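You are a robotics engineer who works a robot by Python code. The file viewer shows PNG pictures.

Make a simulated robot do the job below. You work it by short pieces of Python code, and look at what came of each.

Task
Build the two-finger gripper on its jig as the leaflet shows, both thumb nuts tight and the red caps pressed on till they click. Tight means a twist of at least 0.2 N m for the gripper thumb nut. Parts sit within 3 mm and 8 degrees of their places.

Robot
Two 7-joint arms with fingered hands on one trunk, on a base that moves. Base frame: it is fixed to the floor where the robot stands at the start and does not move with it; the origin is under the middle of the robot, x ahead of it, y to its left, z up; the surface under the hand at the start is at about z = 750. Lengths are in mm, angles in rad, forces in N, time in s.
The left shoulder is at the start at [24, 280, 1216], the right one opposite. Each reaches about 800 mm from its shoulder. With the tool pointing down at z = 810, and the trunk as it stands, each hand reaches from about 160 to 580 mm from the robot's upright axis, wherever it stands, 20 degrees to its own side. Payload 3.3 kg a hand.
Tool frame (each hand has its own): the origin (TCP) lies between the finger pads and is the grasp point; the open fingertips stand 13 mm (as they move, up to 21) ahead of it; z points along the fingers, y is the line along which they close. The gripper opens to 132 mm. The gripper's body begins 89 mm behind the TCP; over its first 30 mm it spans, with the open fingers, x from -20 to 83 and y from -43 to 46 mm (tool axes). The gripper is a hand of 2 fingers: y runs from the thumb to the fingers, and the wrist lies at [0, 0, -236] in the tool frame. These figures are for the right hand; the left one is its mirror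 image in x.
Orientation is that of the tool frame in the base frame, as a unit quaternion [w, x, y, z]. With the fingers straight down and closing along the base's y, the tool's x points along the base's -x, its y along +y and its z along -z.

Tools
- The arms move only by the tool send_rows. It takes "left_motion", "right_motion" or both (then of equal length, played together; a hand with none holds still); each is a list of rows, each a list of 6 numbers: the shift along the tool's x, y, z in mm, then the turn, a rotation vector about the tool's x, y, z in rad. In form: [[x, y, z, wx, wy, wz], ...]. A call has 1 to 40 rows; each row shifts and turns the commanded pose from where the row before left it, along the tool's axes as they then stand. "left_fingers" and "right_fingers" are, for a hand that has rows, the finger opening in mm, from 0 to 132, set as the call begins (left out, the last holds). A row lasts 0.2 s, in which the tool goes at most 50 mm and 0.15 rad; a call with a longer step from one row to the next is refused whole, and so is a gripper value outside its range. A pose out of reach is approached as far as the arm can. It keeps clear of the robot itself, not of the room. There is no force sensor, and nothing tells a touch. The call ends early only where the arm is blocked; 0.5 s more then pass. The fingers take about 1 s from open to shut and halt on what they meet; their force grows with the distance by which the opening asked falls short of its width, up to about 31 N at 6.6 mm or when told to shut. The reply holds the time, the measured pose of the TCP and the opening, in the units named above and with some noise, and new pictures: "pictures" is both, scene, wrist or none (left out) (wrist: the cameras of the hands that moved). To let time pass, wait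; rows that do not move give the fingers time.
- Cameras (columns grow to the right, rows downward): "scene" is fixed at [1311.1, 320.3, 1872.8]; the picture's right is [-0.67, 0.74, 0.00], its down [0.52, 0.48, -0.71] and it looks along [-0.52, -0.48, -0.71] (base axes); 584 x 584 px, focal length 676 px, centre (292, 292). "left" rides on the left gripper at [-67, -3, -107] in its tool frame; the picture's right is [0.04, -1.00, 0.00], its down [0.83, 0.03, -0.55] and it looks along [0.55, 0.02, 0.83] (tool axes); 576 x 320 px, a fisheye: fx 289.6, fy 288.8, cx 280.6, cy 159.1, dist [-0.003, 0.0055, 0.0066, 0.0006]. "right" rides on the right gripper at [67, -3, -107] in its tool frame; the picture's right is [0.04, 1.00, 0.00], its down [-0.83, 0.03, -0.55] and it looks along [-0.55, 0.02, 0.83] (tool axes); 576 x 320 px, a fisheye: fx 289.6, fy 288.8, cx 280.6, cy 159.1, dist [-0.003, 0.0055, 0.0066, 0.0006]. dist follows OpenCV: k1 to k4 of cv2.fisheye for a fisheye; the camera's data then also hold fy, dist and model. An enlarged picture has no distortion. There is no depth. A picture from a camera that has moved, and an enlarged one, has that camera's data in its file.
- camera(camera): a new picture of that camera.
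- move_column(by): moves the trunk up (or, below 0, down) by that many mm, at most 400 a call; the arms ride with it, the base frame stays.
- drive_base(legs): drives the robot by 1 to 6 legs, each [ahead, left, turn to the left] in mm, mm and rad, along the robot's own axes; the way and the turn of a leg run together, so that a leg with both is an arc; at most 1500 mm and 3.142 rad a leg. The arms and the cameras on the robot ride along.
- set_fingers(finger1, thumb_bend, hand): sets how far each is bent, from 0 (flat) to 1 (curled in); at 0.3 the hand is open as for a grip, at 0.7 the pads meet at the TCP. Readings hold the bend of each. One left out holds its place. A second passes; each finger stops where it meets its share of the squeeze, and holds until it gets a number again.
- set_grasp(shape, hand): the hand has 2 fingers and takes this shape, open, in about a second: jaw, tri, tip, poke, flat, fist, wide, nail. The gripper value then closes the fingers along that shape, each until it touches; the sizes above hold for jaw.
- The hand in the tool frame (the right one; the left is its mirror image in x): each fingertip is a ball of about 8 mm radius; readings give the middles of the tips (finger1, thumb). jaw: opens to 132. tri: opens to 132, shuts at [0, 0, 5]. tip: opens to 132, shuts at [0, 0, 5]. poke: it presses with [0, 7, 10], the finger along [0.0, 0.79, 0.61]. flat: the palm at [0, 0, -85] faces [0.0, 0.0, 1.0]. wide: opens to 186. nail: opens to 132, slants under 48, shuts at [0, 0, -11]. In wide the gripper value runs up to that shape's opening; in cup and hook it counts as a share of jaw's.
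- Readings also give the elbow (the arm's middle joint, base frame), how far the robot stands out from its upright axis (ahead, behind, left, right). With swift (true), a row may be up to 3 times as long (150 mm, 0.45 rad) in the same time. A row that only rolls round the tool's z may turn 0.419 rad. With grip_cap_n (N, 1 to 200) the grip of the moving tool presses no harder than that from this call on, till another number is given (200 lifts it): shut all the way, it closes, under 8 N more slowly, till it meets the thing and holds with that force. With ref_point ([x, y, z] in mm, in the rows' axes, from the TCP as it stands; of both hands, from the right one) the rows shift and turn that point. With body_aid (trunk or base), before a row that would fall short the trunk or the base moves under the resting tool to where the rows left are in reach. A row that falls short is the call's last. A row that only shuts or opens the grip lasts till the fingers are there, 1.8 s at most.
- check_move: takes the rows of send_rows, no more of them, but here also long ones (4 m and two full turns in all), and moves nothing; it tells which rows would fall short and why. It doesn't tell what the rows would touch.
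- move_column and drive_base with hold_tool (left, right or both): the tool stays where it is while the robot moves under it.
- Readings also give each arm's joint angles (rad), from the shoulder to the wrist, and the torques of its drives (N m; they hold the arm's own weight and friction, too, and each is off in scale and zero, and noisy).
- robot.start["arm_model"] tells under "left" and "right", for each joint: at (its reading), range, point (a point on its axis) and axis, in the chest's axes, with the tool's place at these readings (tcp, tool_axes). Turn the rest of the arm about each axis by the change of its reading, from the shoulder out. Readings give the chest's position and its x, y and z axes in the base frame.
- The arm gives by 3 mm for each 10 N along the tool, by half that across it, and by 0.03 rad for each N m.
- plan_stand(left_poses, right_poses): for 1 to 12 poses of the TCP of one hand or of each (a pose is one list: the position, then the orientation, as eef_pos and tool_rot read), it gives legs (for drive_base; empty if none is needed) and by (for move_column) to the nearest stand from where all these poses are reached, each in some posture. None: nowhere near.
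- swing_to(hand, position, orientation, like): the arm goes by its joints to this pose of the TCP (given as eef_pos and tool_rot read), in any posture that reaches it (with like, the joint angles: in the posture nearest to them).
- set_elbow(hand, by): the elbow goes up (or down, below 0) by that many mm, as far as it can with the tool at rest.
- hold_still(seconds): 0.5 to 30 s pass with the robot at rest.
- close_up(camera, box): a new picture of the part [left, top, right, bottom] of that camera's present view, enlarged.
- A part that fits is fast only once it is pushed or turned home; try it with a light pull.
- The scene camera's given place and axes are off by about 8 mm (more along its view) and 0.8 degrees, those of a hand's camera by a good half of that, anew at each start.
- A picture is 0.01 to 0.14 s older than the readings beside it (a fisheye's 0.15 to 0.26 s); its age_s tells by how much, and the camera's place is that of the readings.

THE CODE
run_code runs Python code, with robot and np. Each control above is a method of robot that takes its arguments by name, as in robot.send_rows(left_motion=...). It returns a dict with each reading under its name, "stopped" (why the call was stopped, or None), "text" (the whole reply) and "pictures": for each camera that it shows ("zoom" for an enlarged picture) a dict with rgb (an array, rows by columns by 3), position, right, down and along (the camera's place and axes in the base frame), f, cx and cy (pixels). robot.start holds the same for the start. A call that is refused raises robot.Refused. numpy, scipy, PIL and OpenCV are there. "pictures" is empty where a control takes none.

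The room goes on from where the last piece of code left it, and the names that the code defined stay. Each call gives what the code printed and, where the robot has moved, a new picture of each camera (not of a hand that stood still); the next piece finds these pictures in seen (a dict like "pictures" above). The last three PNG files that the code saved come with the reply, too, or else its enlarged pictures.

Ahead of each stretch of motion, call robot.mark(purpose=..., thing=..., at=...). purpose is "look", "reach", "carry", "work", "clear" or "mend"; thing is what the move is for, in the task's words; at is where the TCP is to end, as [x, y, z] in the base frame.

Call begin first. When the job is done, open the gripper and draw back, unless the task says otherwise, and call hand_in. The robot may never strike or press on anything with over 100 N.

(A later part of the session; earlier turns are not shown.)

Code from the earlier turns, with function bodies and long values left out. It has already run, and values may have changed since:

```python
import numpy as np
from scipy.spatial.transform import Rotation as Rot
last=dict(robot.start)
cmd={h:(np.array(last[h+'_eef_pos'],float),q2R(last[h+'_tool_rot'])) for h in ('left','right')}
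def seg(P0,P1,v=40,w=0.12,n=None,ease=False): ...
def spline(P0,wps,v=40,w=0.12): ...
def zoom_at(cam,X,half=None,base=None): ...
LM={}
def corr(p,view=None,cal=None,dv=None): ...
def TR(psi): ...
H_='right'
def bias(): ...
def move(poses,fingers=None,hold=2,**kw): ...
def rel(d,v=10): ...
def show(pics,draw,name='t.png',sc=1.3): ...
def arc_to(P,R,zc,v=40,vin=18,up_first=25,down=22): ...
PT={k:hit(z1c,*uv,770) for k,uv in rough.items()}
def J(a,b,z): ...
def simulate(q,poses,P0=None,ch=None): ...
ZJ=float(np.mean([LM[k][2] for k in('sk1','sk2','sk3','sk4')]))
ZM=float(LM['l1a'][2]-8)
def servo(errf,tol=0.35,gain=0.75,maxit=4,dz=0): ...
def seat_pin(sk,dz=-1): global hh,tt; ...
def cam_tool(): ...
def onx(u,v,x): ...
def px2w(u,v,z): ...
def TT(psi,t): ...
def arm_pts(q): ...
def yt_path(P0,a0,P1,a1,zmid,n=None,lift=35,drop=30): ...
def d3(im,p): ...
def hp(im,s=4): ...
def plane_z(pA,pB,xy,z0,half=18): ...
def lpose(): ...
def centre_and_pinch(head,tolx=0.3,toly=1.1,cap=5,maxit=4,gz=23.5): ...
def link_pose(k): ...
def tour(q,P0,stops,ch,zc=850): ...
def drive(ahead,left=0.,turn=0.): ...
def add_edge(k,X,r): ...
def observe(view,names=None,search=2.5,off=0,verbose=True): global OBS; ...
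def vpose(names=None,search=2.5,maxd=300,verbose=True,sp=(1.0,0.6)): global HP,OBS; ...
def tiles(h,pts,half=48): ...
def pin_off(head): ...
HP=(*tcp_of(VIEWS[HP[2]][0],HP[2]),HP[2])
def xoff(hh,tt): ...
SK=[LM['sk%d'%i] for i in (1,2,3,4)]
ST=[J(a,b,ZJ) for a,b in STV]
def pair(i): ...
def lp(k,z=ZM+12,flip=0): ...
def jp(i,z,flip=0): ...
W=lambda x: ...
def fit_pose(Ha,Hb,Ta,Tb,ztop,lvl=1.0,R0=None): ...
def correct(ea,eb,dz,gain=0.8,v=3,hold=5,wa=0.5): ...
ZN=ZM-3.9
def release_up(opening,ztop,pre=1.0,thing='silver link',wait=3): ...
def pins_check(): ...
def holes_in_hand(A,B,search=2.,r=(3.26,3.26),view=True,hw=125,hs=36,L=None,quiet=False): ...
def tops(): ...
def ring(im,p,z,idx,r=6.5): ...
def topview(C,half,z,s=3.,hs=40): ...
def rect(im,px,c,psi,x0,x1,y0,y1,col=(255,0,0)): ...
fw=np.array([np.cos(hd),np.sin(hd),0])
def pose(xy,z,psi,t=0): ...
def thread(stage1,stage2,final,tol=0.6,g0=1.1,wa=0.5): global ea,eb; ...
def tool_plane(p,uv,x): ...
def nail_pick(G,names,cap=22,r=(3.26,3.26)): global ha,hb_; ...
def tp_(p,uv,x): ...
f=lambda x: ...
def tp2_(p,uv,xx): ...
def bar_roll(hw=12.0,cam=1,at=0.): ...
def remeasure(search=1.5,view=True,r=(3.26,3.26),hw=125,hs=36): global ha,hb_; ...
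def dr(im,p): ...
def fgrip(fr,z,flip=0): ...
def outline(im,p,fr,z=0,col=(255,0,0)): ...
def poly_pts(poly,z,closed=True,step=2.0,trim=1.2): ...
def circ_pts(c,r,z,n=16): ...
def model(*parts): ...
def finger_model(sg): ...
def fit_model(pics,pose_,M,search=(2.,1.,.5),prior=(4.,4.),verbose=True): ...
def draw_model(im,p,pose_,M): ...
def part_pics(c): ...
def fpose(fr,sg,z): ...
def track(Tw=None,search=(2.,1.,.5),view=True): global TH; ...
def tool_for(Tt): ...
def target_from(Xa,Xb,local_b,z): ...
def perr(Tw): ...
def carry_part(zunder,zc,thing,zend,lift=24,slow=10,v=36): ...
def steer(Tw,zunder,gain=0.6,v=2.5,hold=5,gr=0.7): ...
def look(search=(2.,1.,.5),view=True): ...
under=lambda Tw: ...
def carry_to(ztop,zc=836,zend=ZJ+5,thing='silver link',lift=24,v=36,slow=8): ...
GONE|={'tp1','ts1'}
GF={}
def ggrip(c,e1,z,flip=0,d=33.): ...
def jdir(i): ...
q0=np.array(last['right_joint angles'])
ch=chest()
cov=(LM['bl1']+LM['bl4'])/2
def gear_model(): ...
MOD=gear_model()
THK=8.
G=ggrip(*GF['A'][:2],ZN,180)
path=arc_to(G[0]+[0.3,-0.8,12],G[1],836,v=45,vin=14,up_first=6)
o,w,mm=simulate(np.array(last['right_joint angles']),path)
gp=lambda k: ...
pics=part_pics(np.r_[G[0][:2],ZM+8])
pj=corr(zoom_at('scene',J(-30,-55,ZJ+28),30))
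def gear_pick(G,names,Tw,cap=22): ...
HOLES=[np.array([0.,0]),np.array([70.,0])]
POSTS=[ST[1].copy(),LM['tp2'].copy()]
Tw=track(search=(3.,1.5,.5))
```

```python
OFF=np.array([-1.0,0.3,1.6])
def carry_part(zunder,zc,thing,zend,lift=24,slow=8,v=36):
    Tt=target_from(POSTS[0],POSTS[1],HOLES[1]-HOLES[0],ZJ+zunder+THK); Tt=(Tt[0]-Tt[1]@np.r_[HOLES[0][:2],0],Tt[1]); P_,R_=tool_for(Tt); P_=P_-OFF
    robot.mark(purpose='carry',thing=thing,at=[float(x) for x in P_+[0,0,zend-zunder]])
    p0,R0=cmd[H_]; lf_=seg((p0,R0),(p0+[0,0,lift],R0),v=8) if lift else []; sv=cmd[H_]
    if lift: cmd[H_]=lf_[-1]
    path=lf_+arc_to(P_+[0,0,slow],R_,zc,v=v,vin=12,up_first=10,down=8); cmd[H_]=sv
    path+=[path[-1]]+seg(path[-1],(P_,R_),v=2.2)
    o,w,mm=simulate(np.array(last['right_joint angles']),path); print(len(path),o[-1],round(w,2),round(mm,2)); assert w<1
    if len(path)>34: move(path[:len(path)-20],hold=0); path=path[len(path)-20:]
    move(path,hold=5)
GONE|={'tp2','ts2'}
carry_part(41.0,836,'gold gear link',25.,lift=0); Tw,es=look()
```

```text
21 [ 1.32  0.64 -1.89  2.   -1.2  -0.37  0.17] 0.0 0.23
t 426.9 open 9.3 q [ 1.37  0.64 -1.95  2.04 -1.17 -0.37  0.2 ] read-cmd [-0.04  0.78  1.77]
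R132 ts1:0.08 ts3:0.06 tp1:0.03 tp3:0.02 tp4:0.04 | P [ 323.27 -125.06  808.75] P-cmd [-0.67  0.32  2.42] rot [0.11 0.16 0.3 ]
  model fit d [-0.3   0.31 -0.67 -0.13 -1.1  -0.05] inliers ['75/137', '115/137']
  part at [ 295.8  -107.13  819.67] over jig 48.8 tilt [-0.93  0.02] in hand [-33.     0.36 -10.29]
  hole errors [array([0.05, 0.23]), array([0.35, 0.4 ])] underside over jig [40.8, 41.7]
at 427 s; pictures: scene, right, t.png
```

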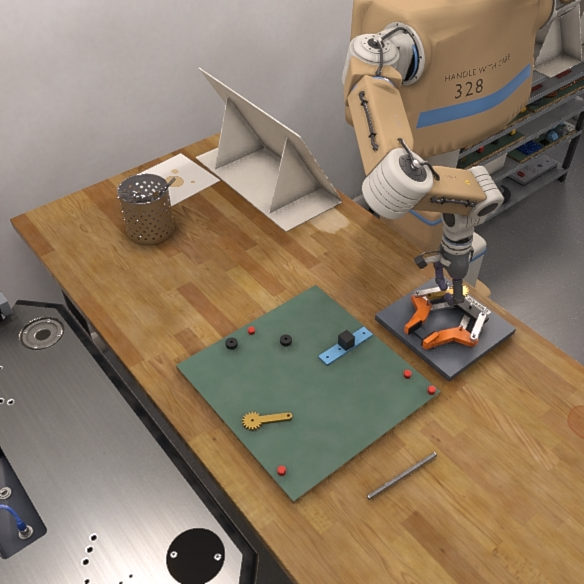

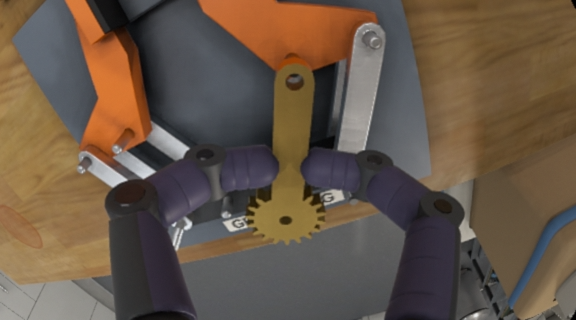

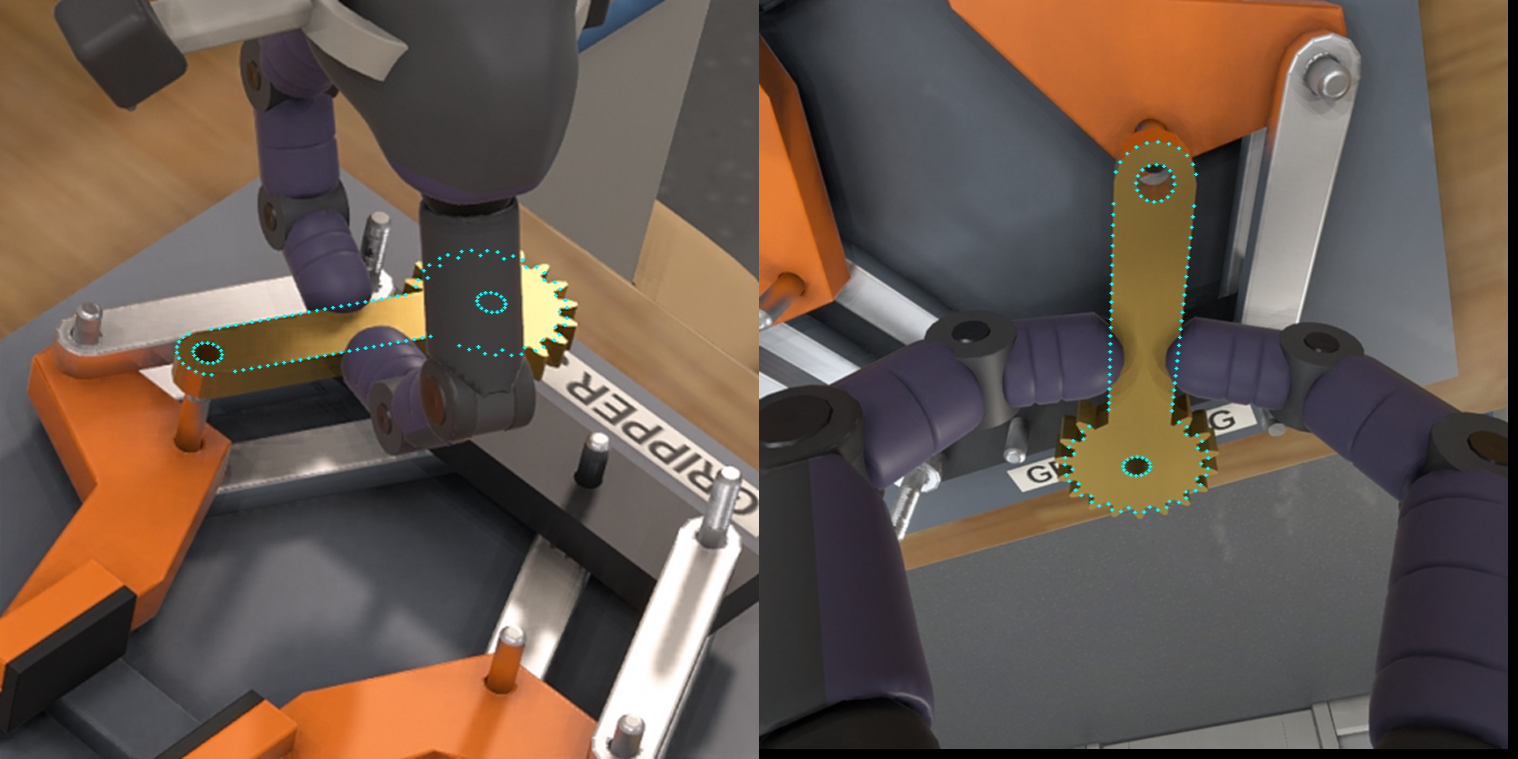

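```python
steer(Tw,25.3,gain=0.4,v=1.9,hold=4); Tw,es=look(search=(3.,1.5,.5)); print(last['right_opening'])
```

```text
t 429.6 open 6.9 q [ 1.32  0.63 -1.95  1.98 -1.12 -0.38  0.15] read-cmd [-0.93 -0.9   1.1 ]
R133 ts1:0.04 ts3:0.09 tp1:0.06 tp3:0.03 tp4:0.01 | P [ 322.42 -125.87  792.52] P-cmd [-1.4  -0.37  2.12] rot [-0.36  0.01 -0.02]
  model fit d [ 0.86  0.51 -0.61 -0.42  5.65 -0.14] inliers ['74/137', '105/137']
  part at [ 296.19 -107.05  805.12] over jig 34.2 tilt [5.21 0.9 ] in hand [-32.54  -0.62 -11.91]
  hole errors [array([-0.42,  0.2 ]), array([-0.74, -0.29])] underside over jig [26.3, 21.6]
6.9
at 430 s; pictures: scene, right, t.png
```

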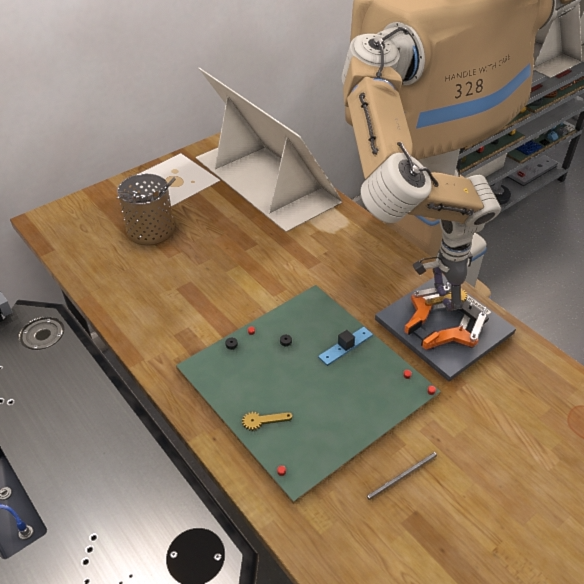

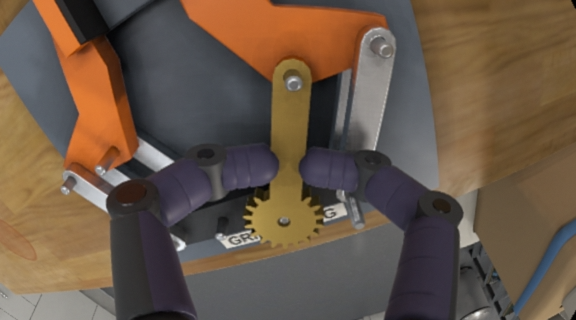

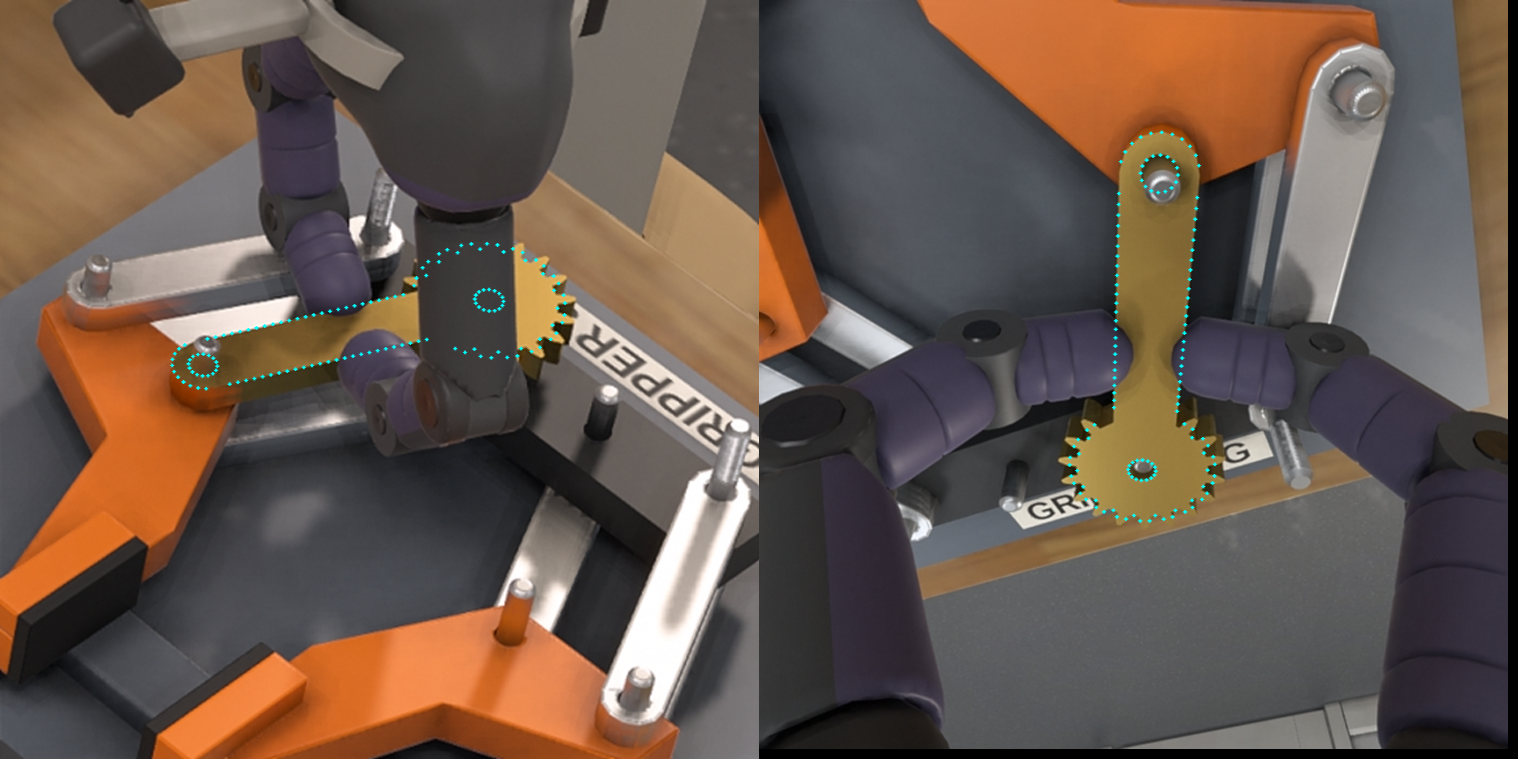

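```python
release_up(26,826,pre=0.,wait=4,thing='gold gear link')
T0=target_from(ST[1],SK[1],HOLES[1],ZJ+28); 
pj=corr(zoom_at('scene',J(-40,-30,ZJ+28),30)); TG=fit_model([pj],T0,MOD,search=(2.,1.,.5),prior=(.6,2.)); print(TG[0]-T0[0],np.degrees(TG[1][:2,2]))
show([pj],lambda im,p:draw_model(im,p,T0,MOD))
```

```text
t 432.3 open 25.5 q [ 1.41  0.65 -1.91  2.09 -1.21 -0.33  0.24] read-cmd [-0.13  0.3   1.5 ]
  model fit d [-0.17  0.4  -0.23 -0.48  0.8  -0.04] inliers ['79/137']
[-0.16  0.41 -0.03] [0.8  0.48]
at 432 s; pictures: scene, right, t.png
```

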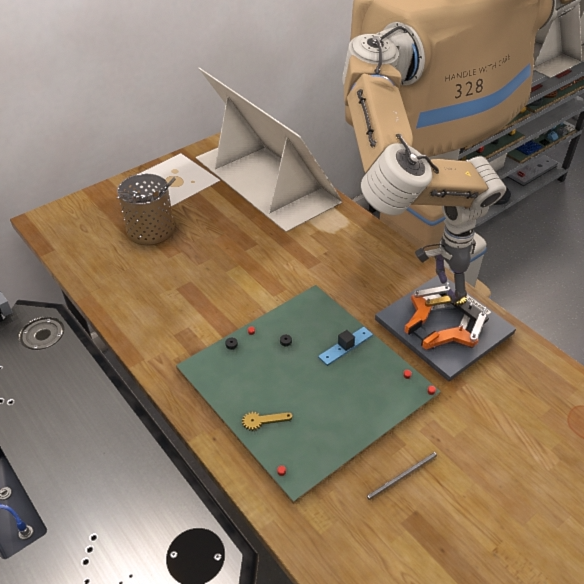

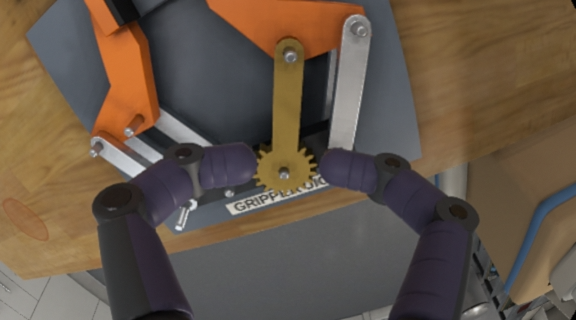

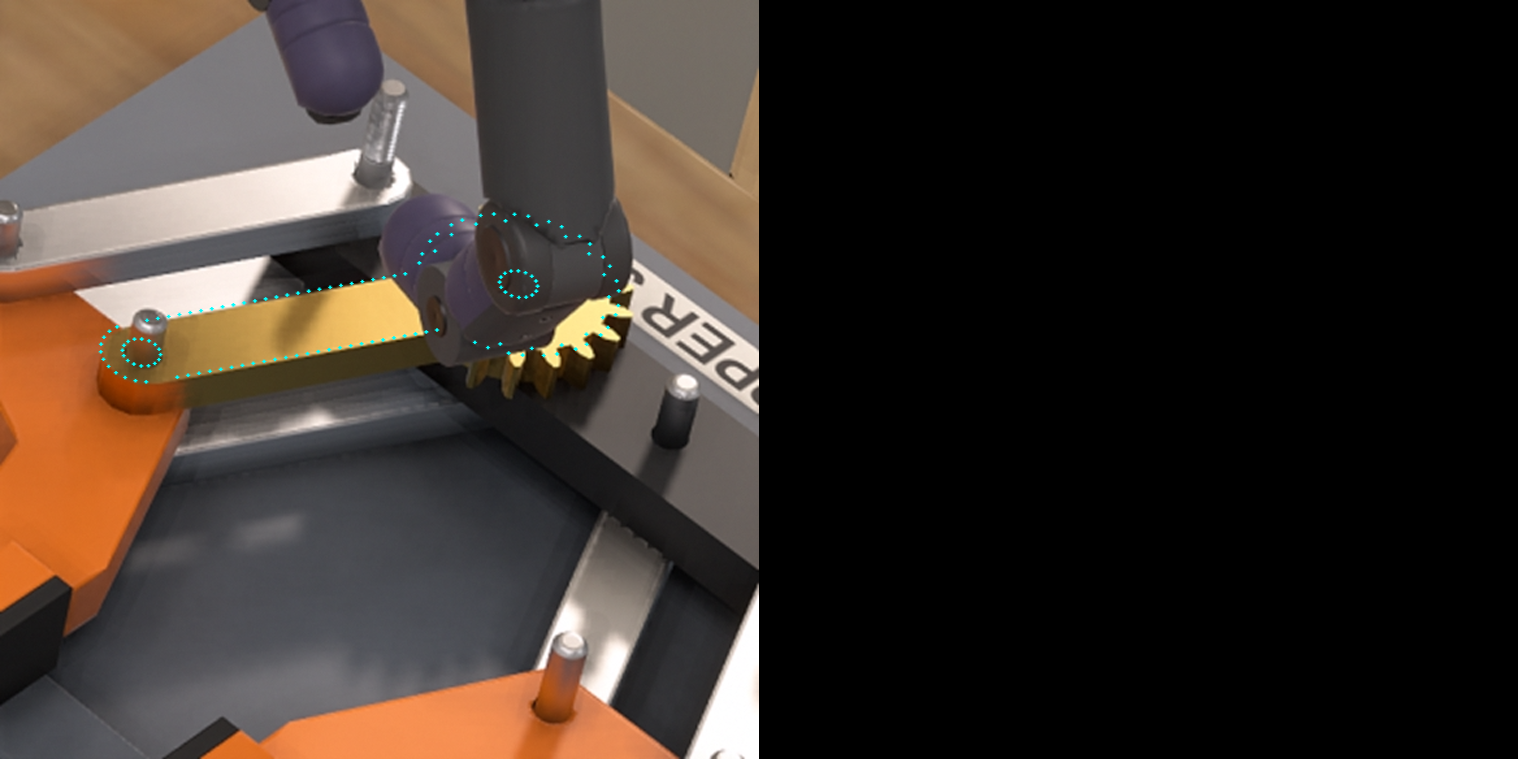

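```python
GONE.discard('ts2')
G=ggrip(*GF['B'][:2],ZN,0,d=31.); fwd=45
robot.mark(purpose='reach',thing='gold gear link',at=[float(x) for x in G[0]])
pre=np.r_[(G[0]-fwd*fw)[:2],800]
path=spline(cmd[H_],[(cmd[H_][0]+[30,-6,12],TR(145.5)),(pre+[-70,15,28],TR(141.5)),(pre,G[1])],v=45)
o,w,mm=simulate(np.array(last['right_joint angles']),path); print(len(path),o[-1],round(w,2),round(mm,2)); assert w<1
move(path,fingers=25,hold=0)
drive(fwd,0)
print(cmd[H_][0]-G[0])
move(seg(cmd[H_],(G[0]+[0,0,20],G[1]),v=14)+[(G[0]+[0,0,12],G[1])],hold=6); vpose(search=4,sp=(3,1)); print('err',G[1].T@(HP[0]-G[0]))
pins_check()
pics=part_pics(np.r_[G[0][:2],ZM+8]); Tw=fit_model(pics,gp('B'),MOD)
pj=corr(zoom_at('scene',J(-40,-10,ZJ+28),30)); TG=fit_model([pj],T0,MOD,search=(2.,1.,.5),prior=(.6,2.)); print(TG[0]-T0[0],np.degrees(TG[1][:2,2]))
show([pj,pics[1]],lambda im,p:draw_model(im,p,T0 if p is pj else Tw,MOD))
```

```text
11 [ 1.2   1.2  -2.16  0.63 -0.79  0.61 -1.33] 0.0 0.24
t 435.6 open 25.5 q [ 1.27  1.24 -2.19  0.72 -0.79  0.56 -1.32] read-cmd [ 0.45 -1.15  1.7 ]
base [41.4, -313.1, 1.396] None sync [ 794.41 -210.08  802.25] read [ 793.5 -210.6  801.3]
[ 0.18 -1.06 43.33]
t 439.9 open 25.5 q [ 1.08  1.15 -2.17  0.57 -0.65  0.66 -1.23] read-cmd [ 0.47  0.52 -0.22]
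R134 nB:0.03 gB1:0.02 gB2:0.03 | P [ 794.23 -207.95  771.12] P-cmd [0.   1.07 0.2 ] rot [-0.06  0.07 -0.05]
err [ -0.67  -0.84 -12.2 ]
  pin 1 [0.06 0.22] 0.64
  pin 2 [-0.18  0.33] 0.96
  pin 3 [0.39 0.05] 0.69
  pin 4 [-0.25 -0.22] 0.69
  model fit d [ 0.11  0.03  0.06 -0.58  0.32  0.09] inliers ['94/137', '110/137']
  model fit d [ 0.14  0.38 -0.08 -0.62  0.28  0.33] inliers ['113/137']
[ 0.05  0.25 -0.13] [0.28 0.62]
at 440 s; pictures: scene, right, left, t.png
```

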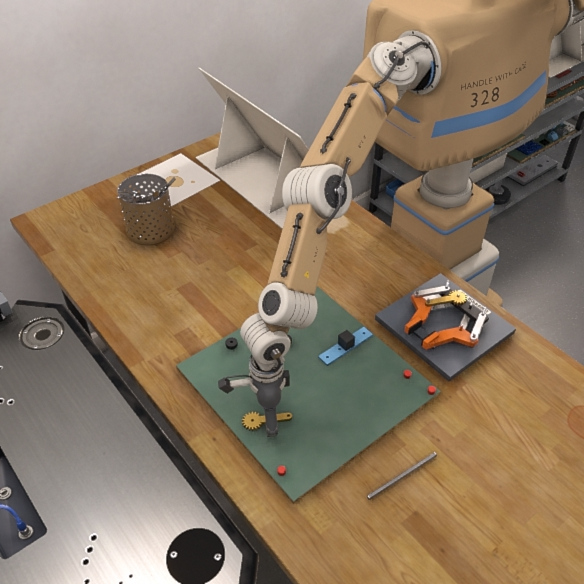

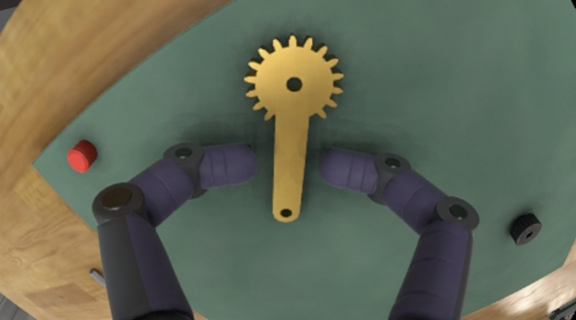

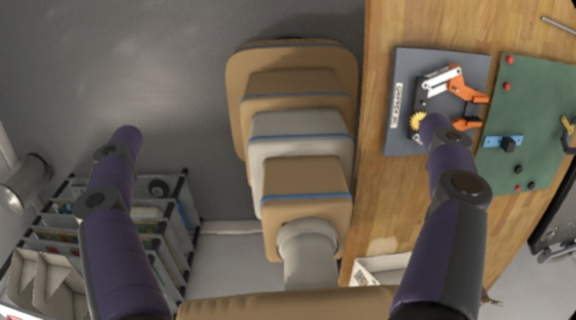

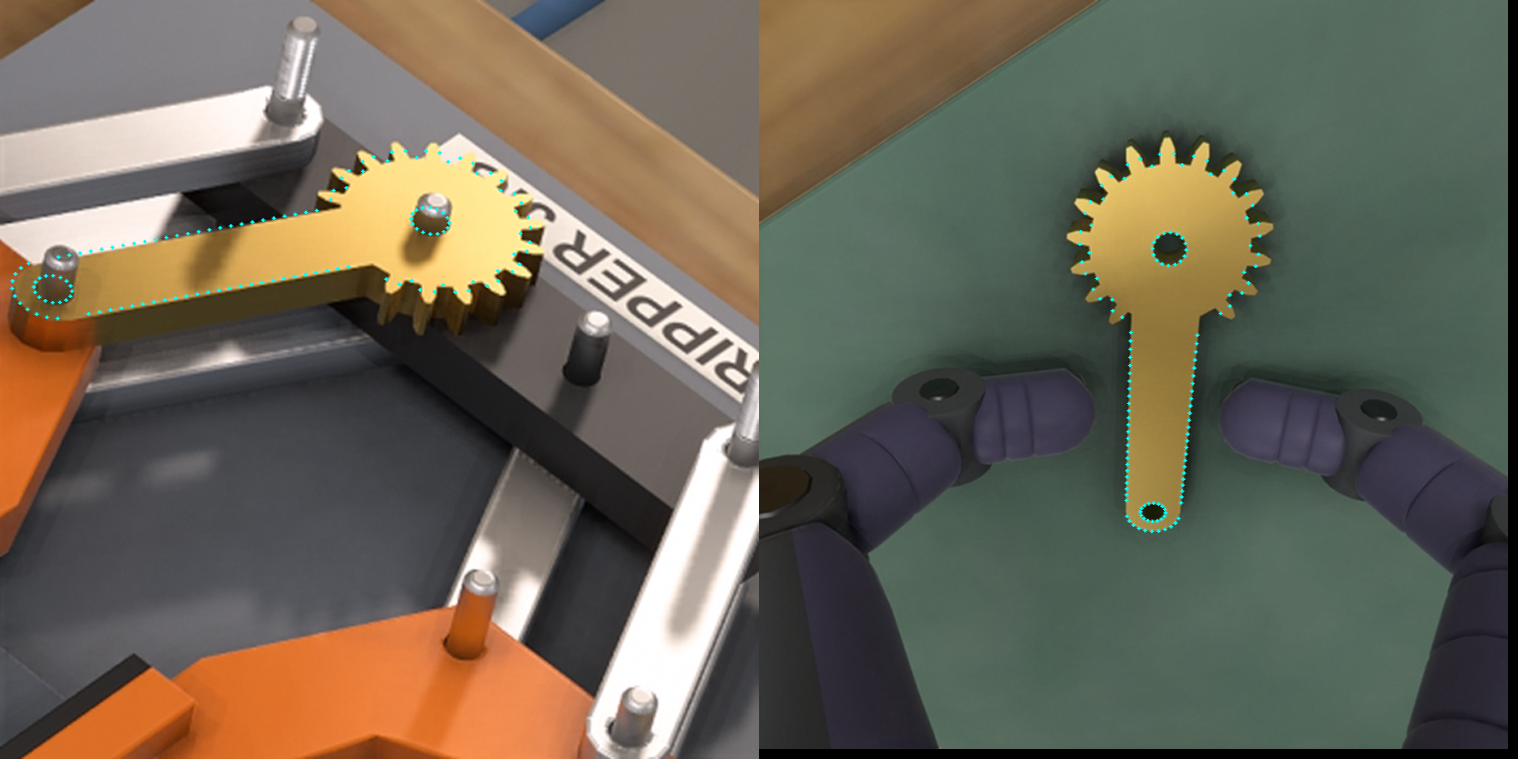

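```python
def gear_pick(G,names,Tw,cap=22,zb=1.6):
    e=HP[0]-G[0]; move(rel([-0.5*e[0],-0.5*e[1],-(cmd[H_][0][2]-G[0][2])-zb],v=3.5),hold=1)
    move([cmd[H_]],fingers=0,hold=5,grip_cap_n=6); GONE.update(names); move([cmd[H_]],fingers=0,hold=3,grip_cap_n=cap)
    vpose(); print(last['right_fingertips'],last['right_opening']); Tw=track(Tw,search=(3.,1.5,.5),view=False)
    assert TH[0][2]<-11 and np.abs(np.degrees(Tw[1][:2,2])).max()<1.5
    return Tw
Tw=gear_pick(G,['gB1','gB2'],Tw,zb=0.9)
POSTS=[ST[2].copy(),LM['tp3'].copy()]; GONE|={'tp3','ts3'}; OFF=np.array([-0.2,0.3,0.6])
carry_part(41.5,838,'gold gear link',25.,lift=24); Tw,es=look()
```

```text
t 441.0 open 26.1 q [ 1.02  1.11 -2.16  0.52 -0.59  0.69 -1.19] read-cmd [ 0.47 -0.24  2.18]
t 442.7 open 11.3 q [ 1.01  1.1  -2.16  0.5  -0.59  0.7  -1.19] read-cmd [0.27 0.56 0.58]
t 443.6 open 9.5 q [ 1.01  1.1  -2.17  0.5  -0.59  0.7  -1.19] read-cmd [0.07 0.46 0.68]
R135 nB:0.00 | P [ 792.3  -209.17  758.24] P-cmd [-1.92  0.39  0.22] rot [-0.1   0.19 -0.17]
[[-0.2, 11.3, -11.1], [0.0, -14.7, -12.4]] 9.5
  model fit d [-0.47  0.14 -1.31  0.46  0.04 -0.6 ] inliers ['85/137', '87/137']
  part at [ 817.85 -228.49  769.45] over jig -1.4 tilt [0.36 0.12] in hand [ 32.    -1.03 -11.26]
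30 [ 1.32  0.6  -1.84  1.92 -1.24 -0.35  2.4 ] 0.0 0.18
t 451.3 open 7.6 q [ 1.37  0.59 -1.93  1.96 -1.18 -0.34  2.44] read-cmd [ 0.16 -0.69  0.83]
R136 bl1:0.07 ts1:0.05 ts2:0.07 ts4:0.03 tp1:0.03 tp2:0.10 tp4:0.12 | P [329.52 -61.6  810.09] P-cmd [-2.82  0.11  1.62] rot [0.28 0.09 0.21]
  model fit d [-0.18 -0.16 -0.58 -0.59 -2.    0.65] inliers ['38/137', '111/137']
  part at [299.1  -72.19 819.97] over jig 49.1 tilt [-1.9  0.3] in hand [32.2  -1.47 -9.81]
  hole errors [array([-2.19, -0.82]), array([-2.89,  0.09])] underside over jig [41.1, 43.2]
at 451 s; pictures: scene, right, t.png
```

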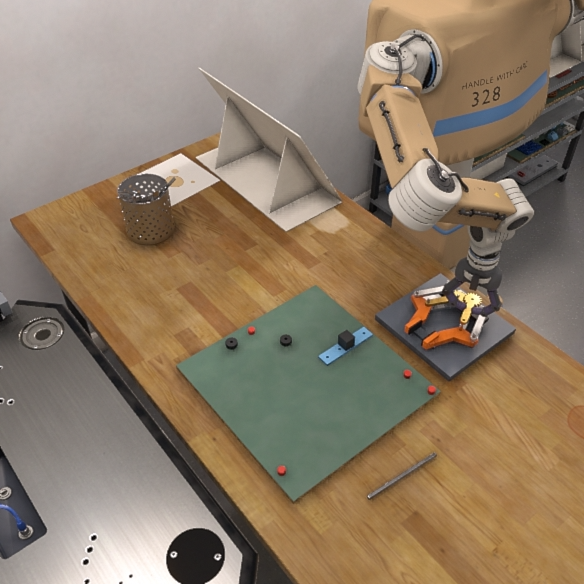

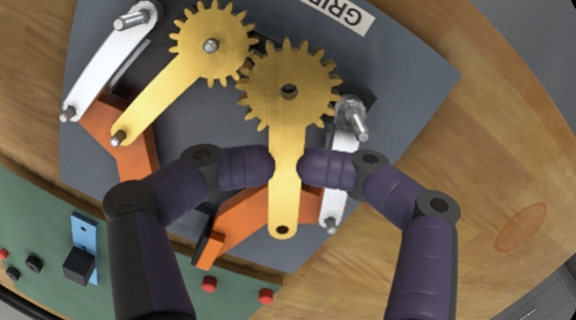

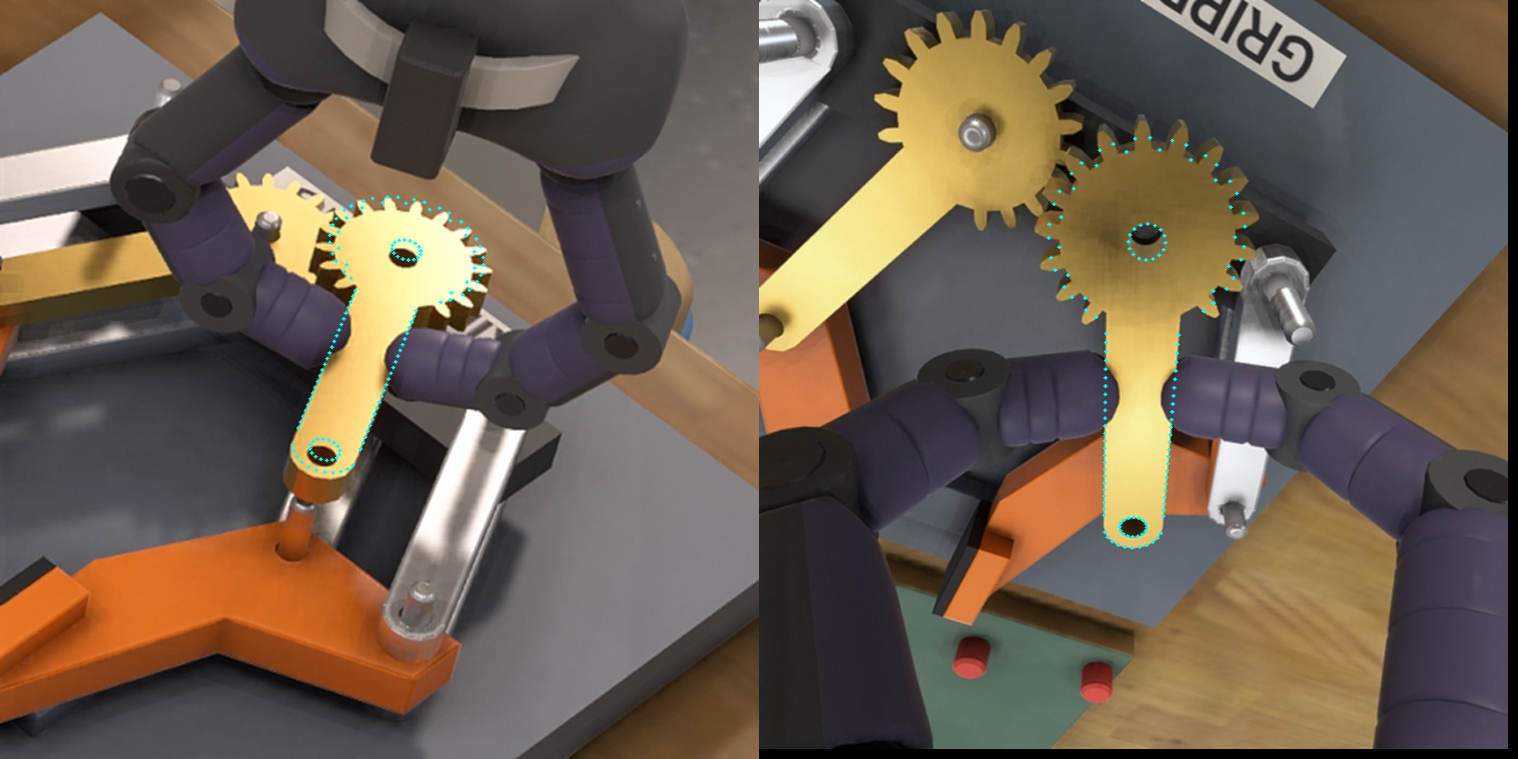

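```python
def refit_from_holes(Tw,dza,dzb,search=3.):
    A=Tw[0]+[0,0,dza]; B=Tw[0]+Tw[1]@np.r_[HOLES[1],0]+[0,0,dzb]
    a,b=holes_in_hand(A,B,search=search,view=False,L=np.linalg.norm(HOLES[1]-HOLES[0])); A,B=W(a),W(b)
    ex=(B-A)/np.linalg.norm(B-A); ey=np.cross([0,0,1.],ex); ey/=np.linalg.norm(ey)
    return (A,np.array([ex,ey,np.cross(ex,ey)]).T)
T1=refit_from_holes(Tw,-2,0); print(T1[0]); Tw=track(T1,search=(1.5,.8,.5)); es=perr(Tw)
```

```text
fit -1s cost 1.6 [0.46, 0.93, 0.49, 1.0] in hand [31.53 -1.42 -7.96] [-38.37  -0.98 -11.73]
[299.73 -71.95 818.12]
  model fit d [ 0.16 -0.05 -0.17 -0.61  0.32 -0.04] inliers ['66/137', '81/137']
  part at [299.87 -71.99 818.19] over jig 47.3 tilt [-2.5  -0.25] in hand [31.4  -1.5  -8.03]
  hole errors [array([-1.34, -0.54]), array([-2.07,  0.36])] underside over jig [39.3, 42.3]
at 451 s; pictures: t.png
```

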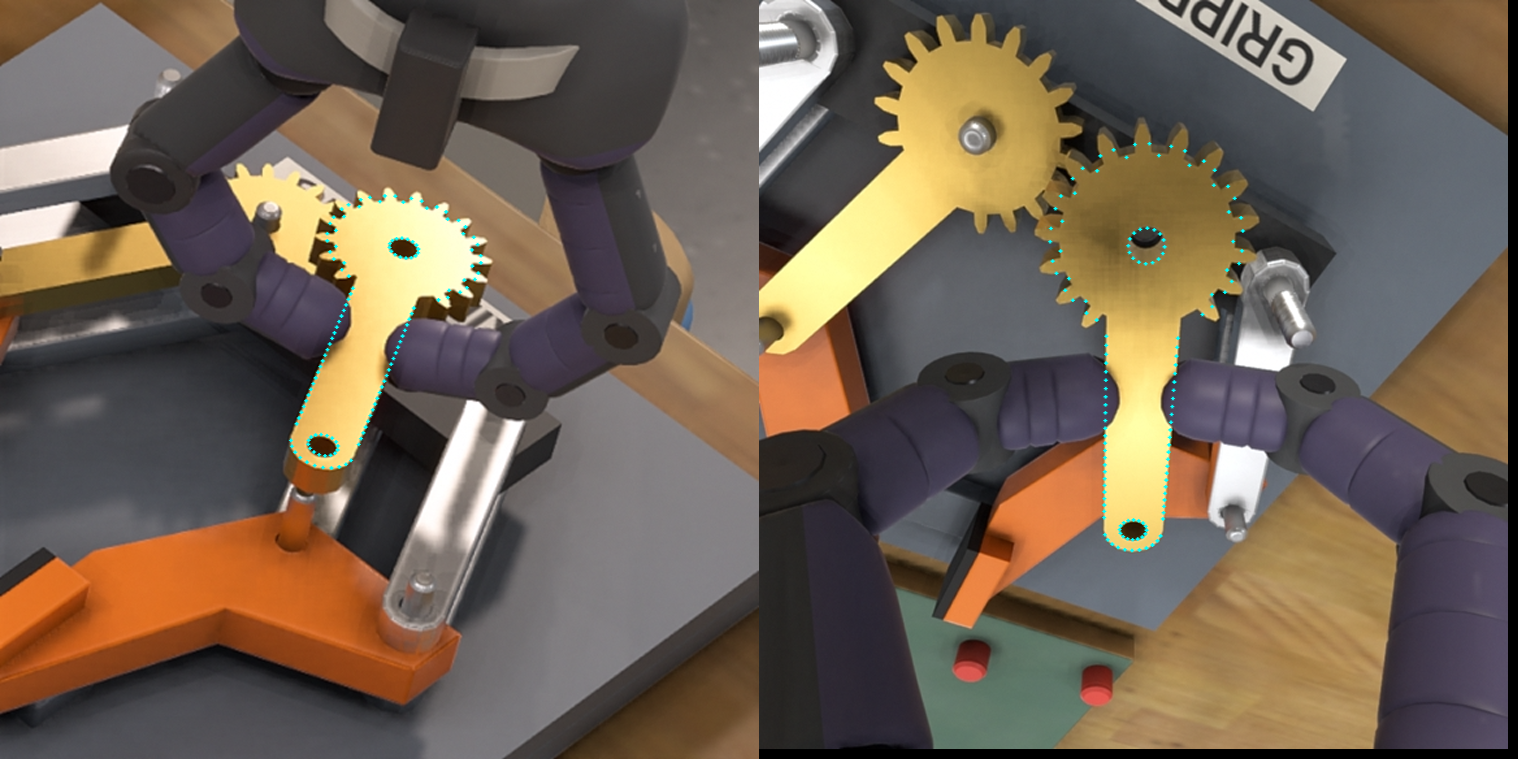

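```python
steer(Tw,39.3,gain=0.65,v=1.5,hold=4,gr=1.0); vpose(); P,R,_=HP
T1=refit_from_holes((P+R@TH[0],R@TH[1]),-0.3,0,search=2.); Tw=track(T1,search=(.8,.5)); es=perr(Tw); print(last['right_opening'])
```

```text
t 452.6 open 7.6 q [ 1.36  0.64 -1.92  1.95 -1.14 -0.32  2.39] read-cmd [-0.48  0.69 -0.35]
R137 bl1:0.07 ts1:0.03 ts2:0.05 ts4:0.05 tp1:0.12 tp2:0.10 tp4:0.09 | P [332.26 -60.83 807.89] P-cmd [-1.12  0.76  0.75] rot [0.13 0.21 0.02]
  fit all cost 1.1 [0.5, 0.85, 0.65, 1.0] in hand [32.03 -1.42 -9.3 ] [-37.91  -1.   -12.17]
  model fit d [-0.02 -0.04 -0.02 -0.45 -0.05 -0.01] inliers ['96/137', '108/137']
  part at [302.24 -70.74 818.73] over jig 47.8 tilt [0.35 0.56] in hand [32.06 -1.44 -9.32]
  hole errors [array([0.64, 0.6 ]), array([0.33, 0.27])] underside over jig [39.8, 39.2]
7.6
at 453 s; pictures: scene, t.png
```

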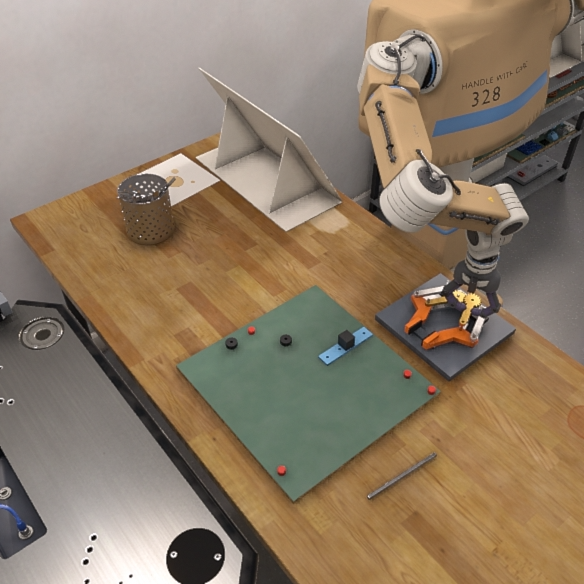

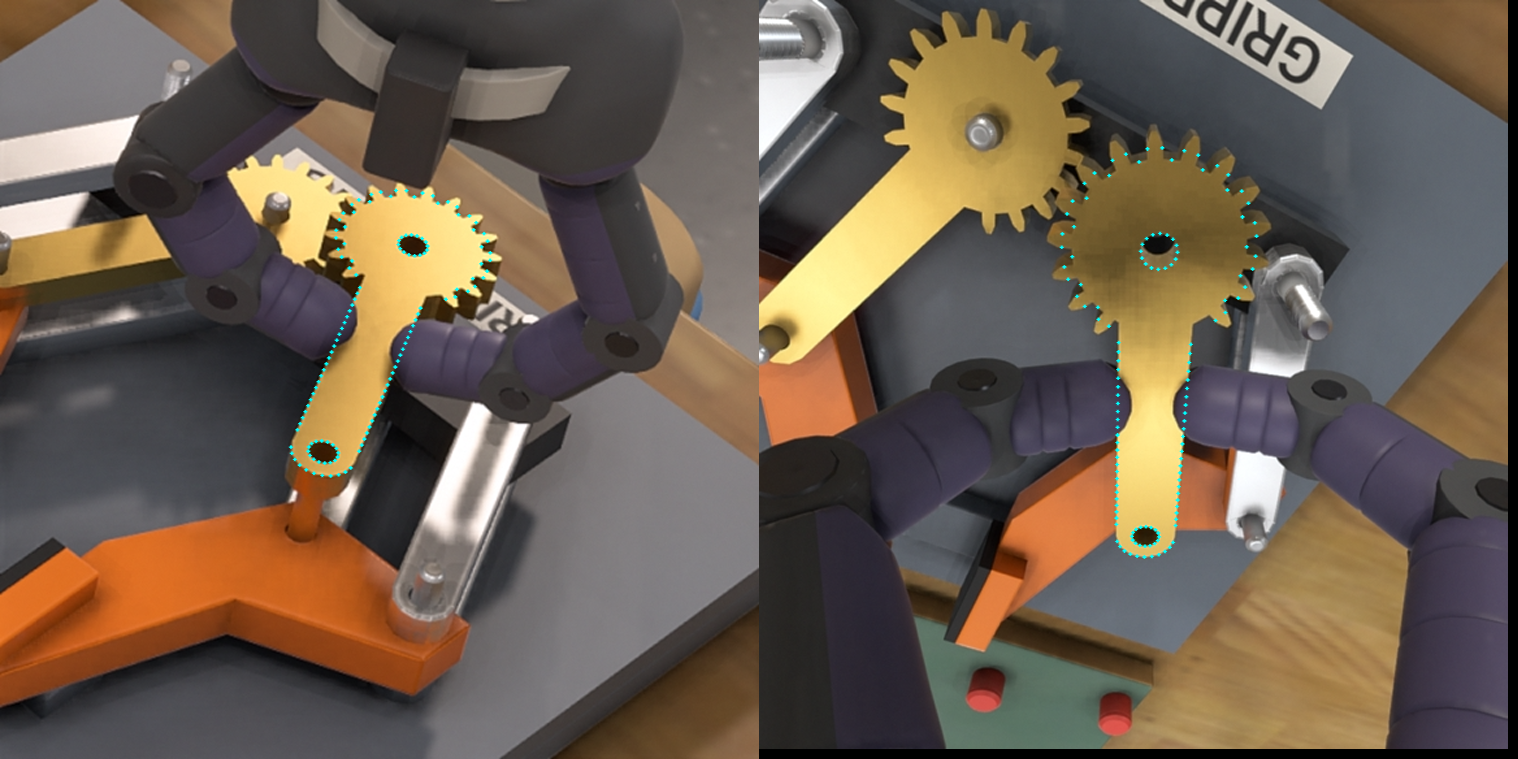

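```python
def glook(view=True,search=2.):
    vpose(); P,R,_=HP; T1=refit_from_holes((P+R@TH[0],R@TH[1]),0,0,search=search); Tw=track(T1,search=(.8,.5),view=view); return Tw,perr(Tw)
steer(Tw,35.0,gain=0.35,v=1.6,hold=4,gr=0.6); Tw,es=glook()
assert np.linalg.norm(es[0][:2])<0.8 and np.abs(np.degrees(Tw[1][:2,2])).max()<2.2
steer(Tw,25.0,gain=0.3,v=1.9,hold=4,gr=0.6); Tw,es=look(search=(3.,1.5,.5)); print(last['right_opening'])
```

```text
t 454.3 open 5.9 q [ 1.35  0.64 -1.92  1.94 -1.13 -0.34  2.38] read-cmd [ 0.18  0.04 -1.5 ]
R138 bl1:0.00 ts1:0.09 ts2:0.09 ts4:0.03 tp1:0.05 tp2:0.06 tp4:0.32 | P [332.43 -61.35 802.52] P-cmd [-0.79  0.39 -0.08] rot [ 0.11  0.04 -0.08]
  fit all cost 0.7 [0.65, 0.86, 0.61, 0.47] in hand [31.99 -3.69 -8.25] [-37.94  -3.6  -11.55]
  model fit d [-0.05 -0.12 -0.01  9.62  2.71 -0.07] inliers ['106/137', '108/137']
  part at [302.9  -73.53 812.03] over jig 41.1 tilt [ 2.31 -9.68] in hand [32.07 -3.72 -8.27]
  hole errors [array([ 1.03, -0.76]), array([ 0.84, -1.53])] underside over jig [33.3, 33.7]
Traceback (most recent call last):
  File "code175", line 4, in <module>
    assert np.linalg.norm(es[0][:2])<0.8 and np.abs(np.degrees(Tw[1][:2,2])).max()<2.2
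           ^^^^^^^^^^^^^^^^^^^^^^^^^^^^^^^^^^^^^^^^^^^^^^^^^^^^^^^^^^^^^^^^^^^^^^^^^^^
AssertionError
at 454 s; pictures: scene, right, t.png
```

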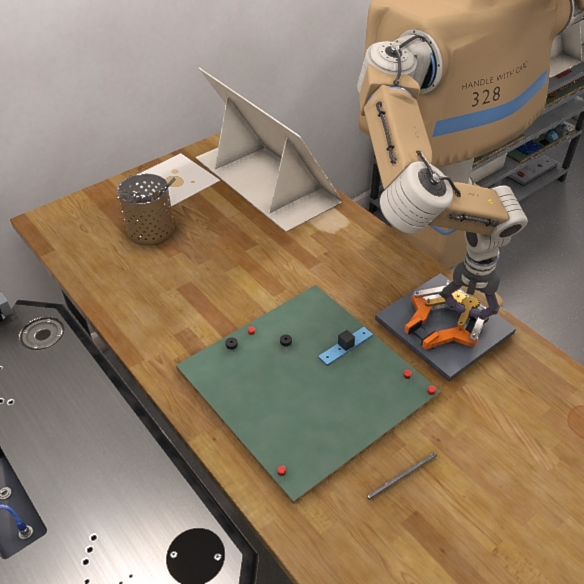

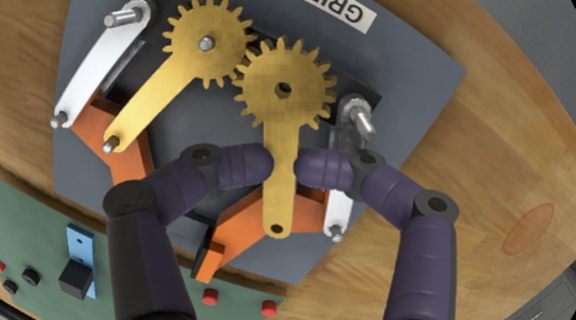

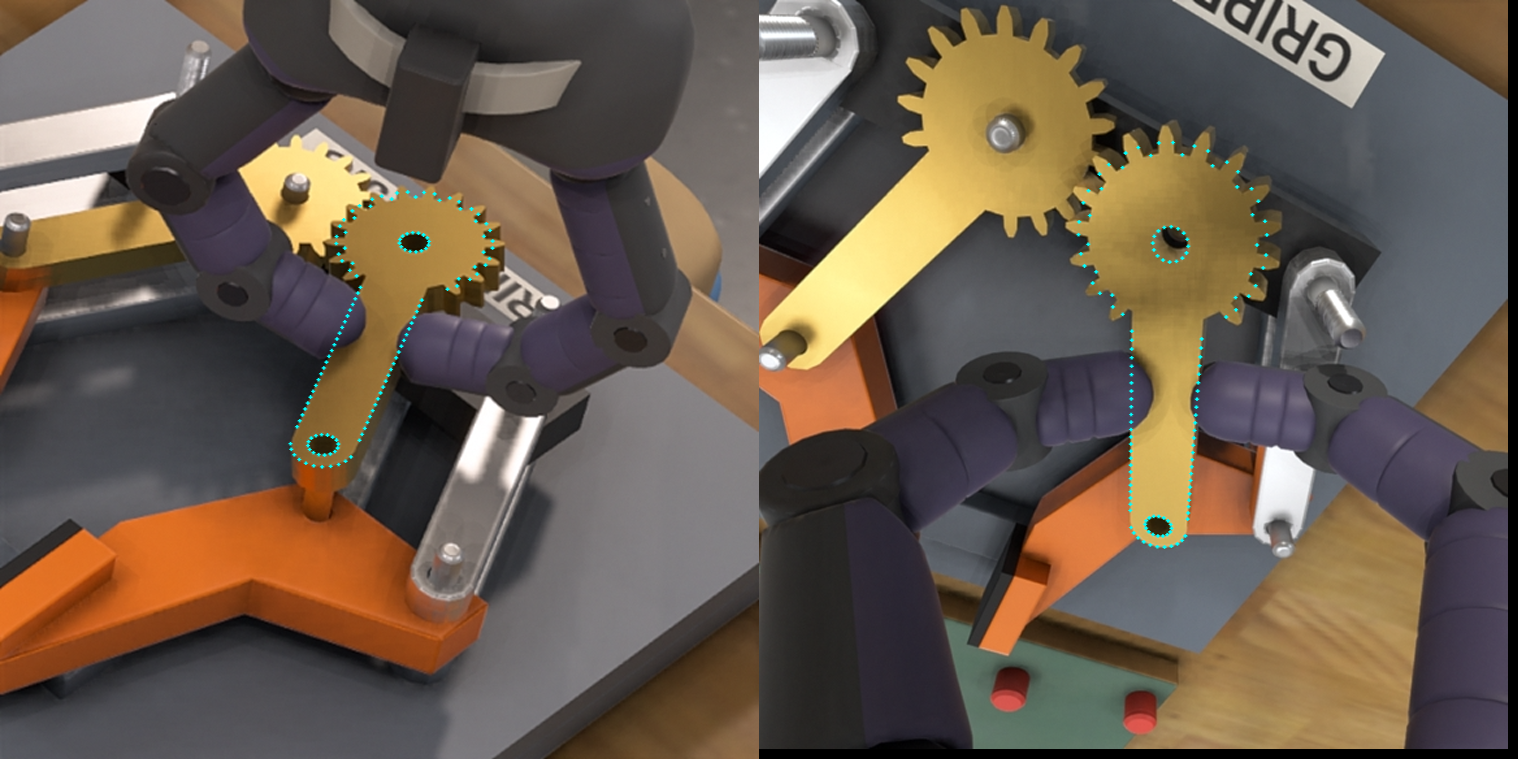

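```python
robot.mark(purpose='mend',thing='gold gear link',at=[float(x) for x in cmd[H_][0]+[0,0,-8]])
P,R,_=HP; Tt=target_from(POSTS[0],POSTS[1],HOLES[1],0)
c=np.array([25.,0,-THK]); cw=Tw[0]+Tw[1]@c; e=cw-(Tt[0]+Tt[1]@c); e[2]=0
rv=Rot.from_matrix(Tt[1]@Tw[1].T).as_rotvec()*0.95; p0,R0=cmd[H_]; path=[]
for s_ in (0.3,0.65,1.):
    Q=Rot.from_rotvec(rv*s_).as_matrix(); path.append((p0-0.55*e*s_+(Q@(P-cw)-(P-cw))+[0,0,0.3*s_],Q@R0))
o,w,mm=simulate(np.array(last['right_joint angles']),path); print(o[-1],w,mm)
move(path,hold=4); vpose(); Tw=track(search=(3.,1.5,.8,.5)); es=perr(Tw); print(last['right_opening'])
```

```text
[ 1.37  0.51 -1.92  1.72 -1.23 -0.11  2.33] 2.5100473019016544e-11 0.238169540291167
t 456.2 open 0.0 q [ 1.37  0.52 -1.92  1.75 -1.23 -0.13  2.35] read-cmd [ 1.14 -0.17 -0.98]
R139 bl1:0.30 ts1:0.05 ts2:0.02 ts4:0.12 tp1:0.07 tp2:0.10 tp4:0.13 | P [332.03 -60.89 802.9 ] P-cmd [-0.74  0.55  0.42] rot [ 0.19  0.09 -0.24]
  model fit d [-1.2   0.09 -0.01 -0.72  0.22  0.3 ] inliers ['26/137', '22/137']
  part at [301.03 -71.71 813.3 ] over jig 42.4 tilt [0.4  0.16] in hand [33.21 -3.49 -8.44]
  hole errors [array([-0.57, -0.32]), array([-0.98, -0.29])] underside over jig [34.4, 33.9]
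0.0
at 456 s; pictures: scene, right, t.png
```

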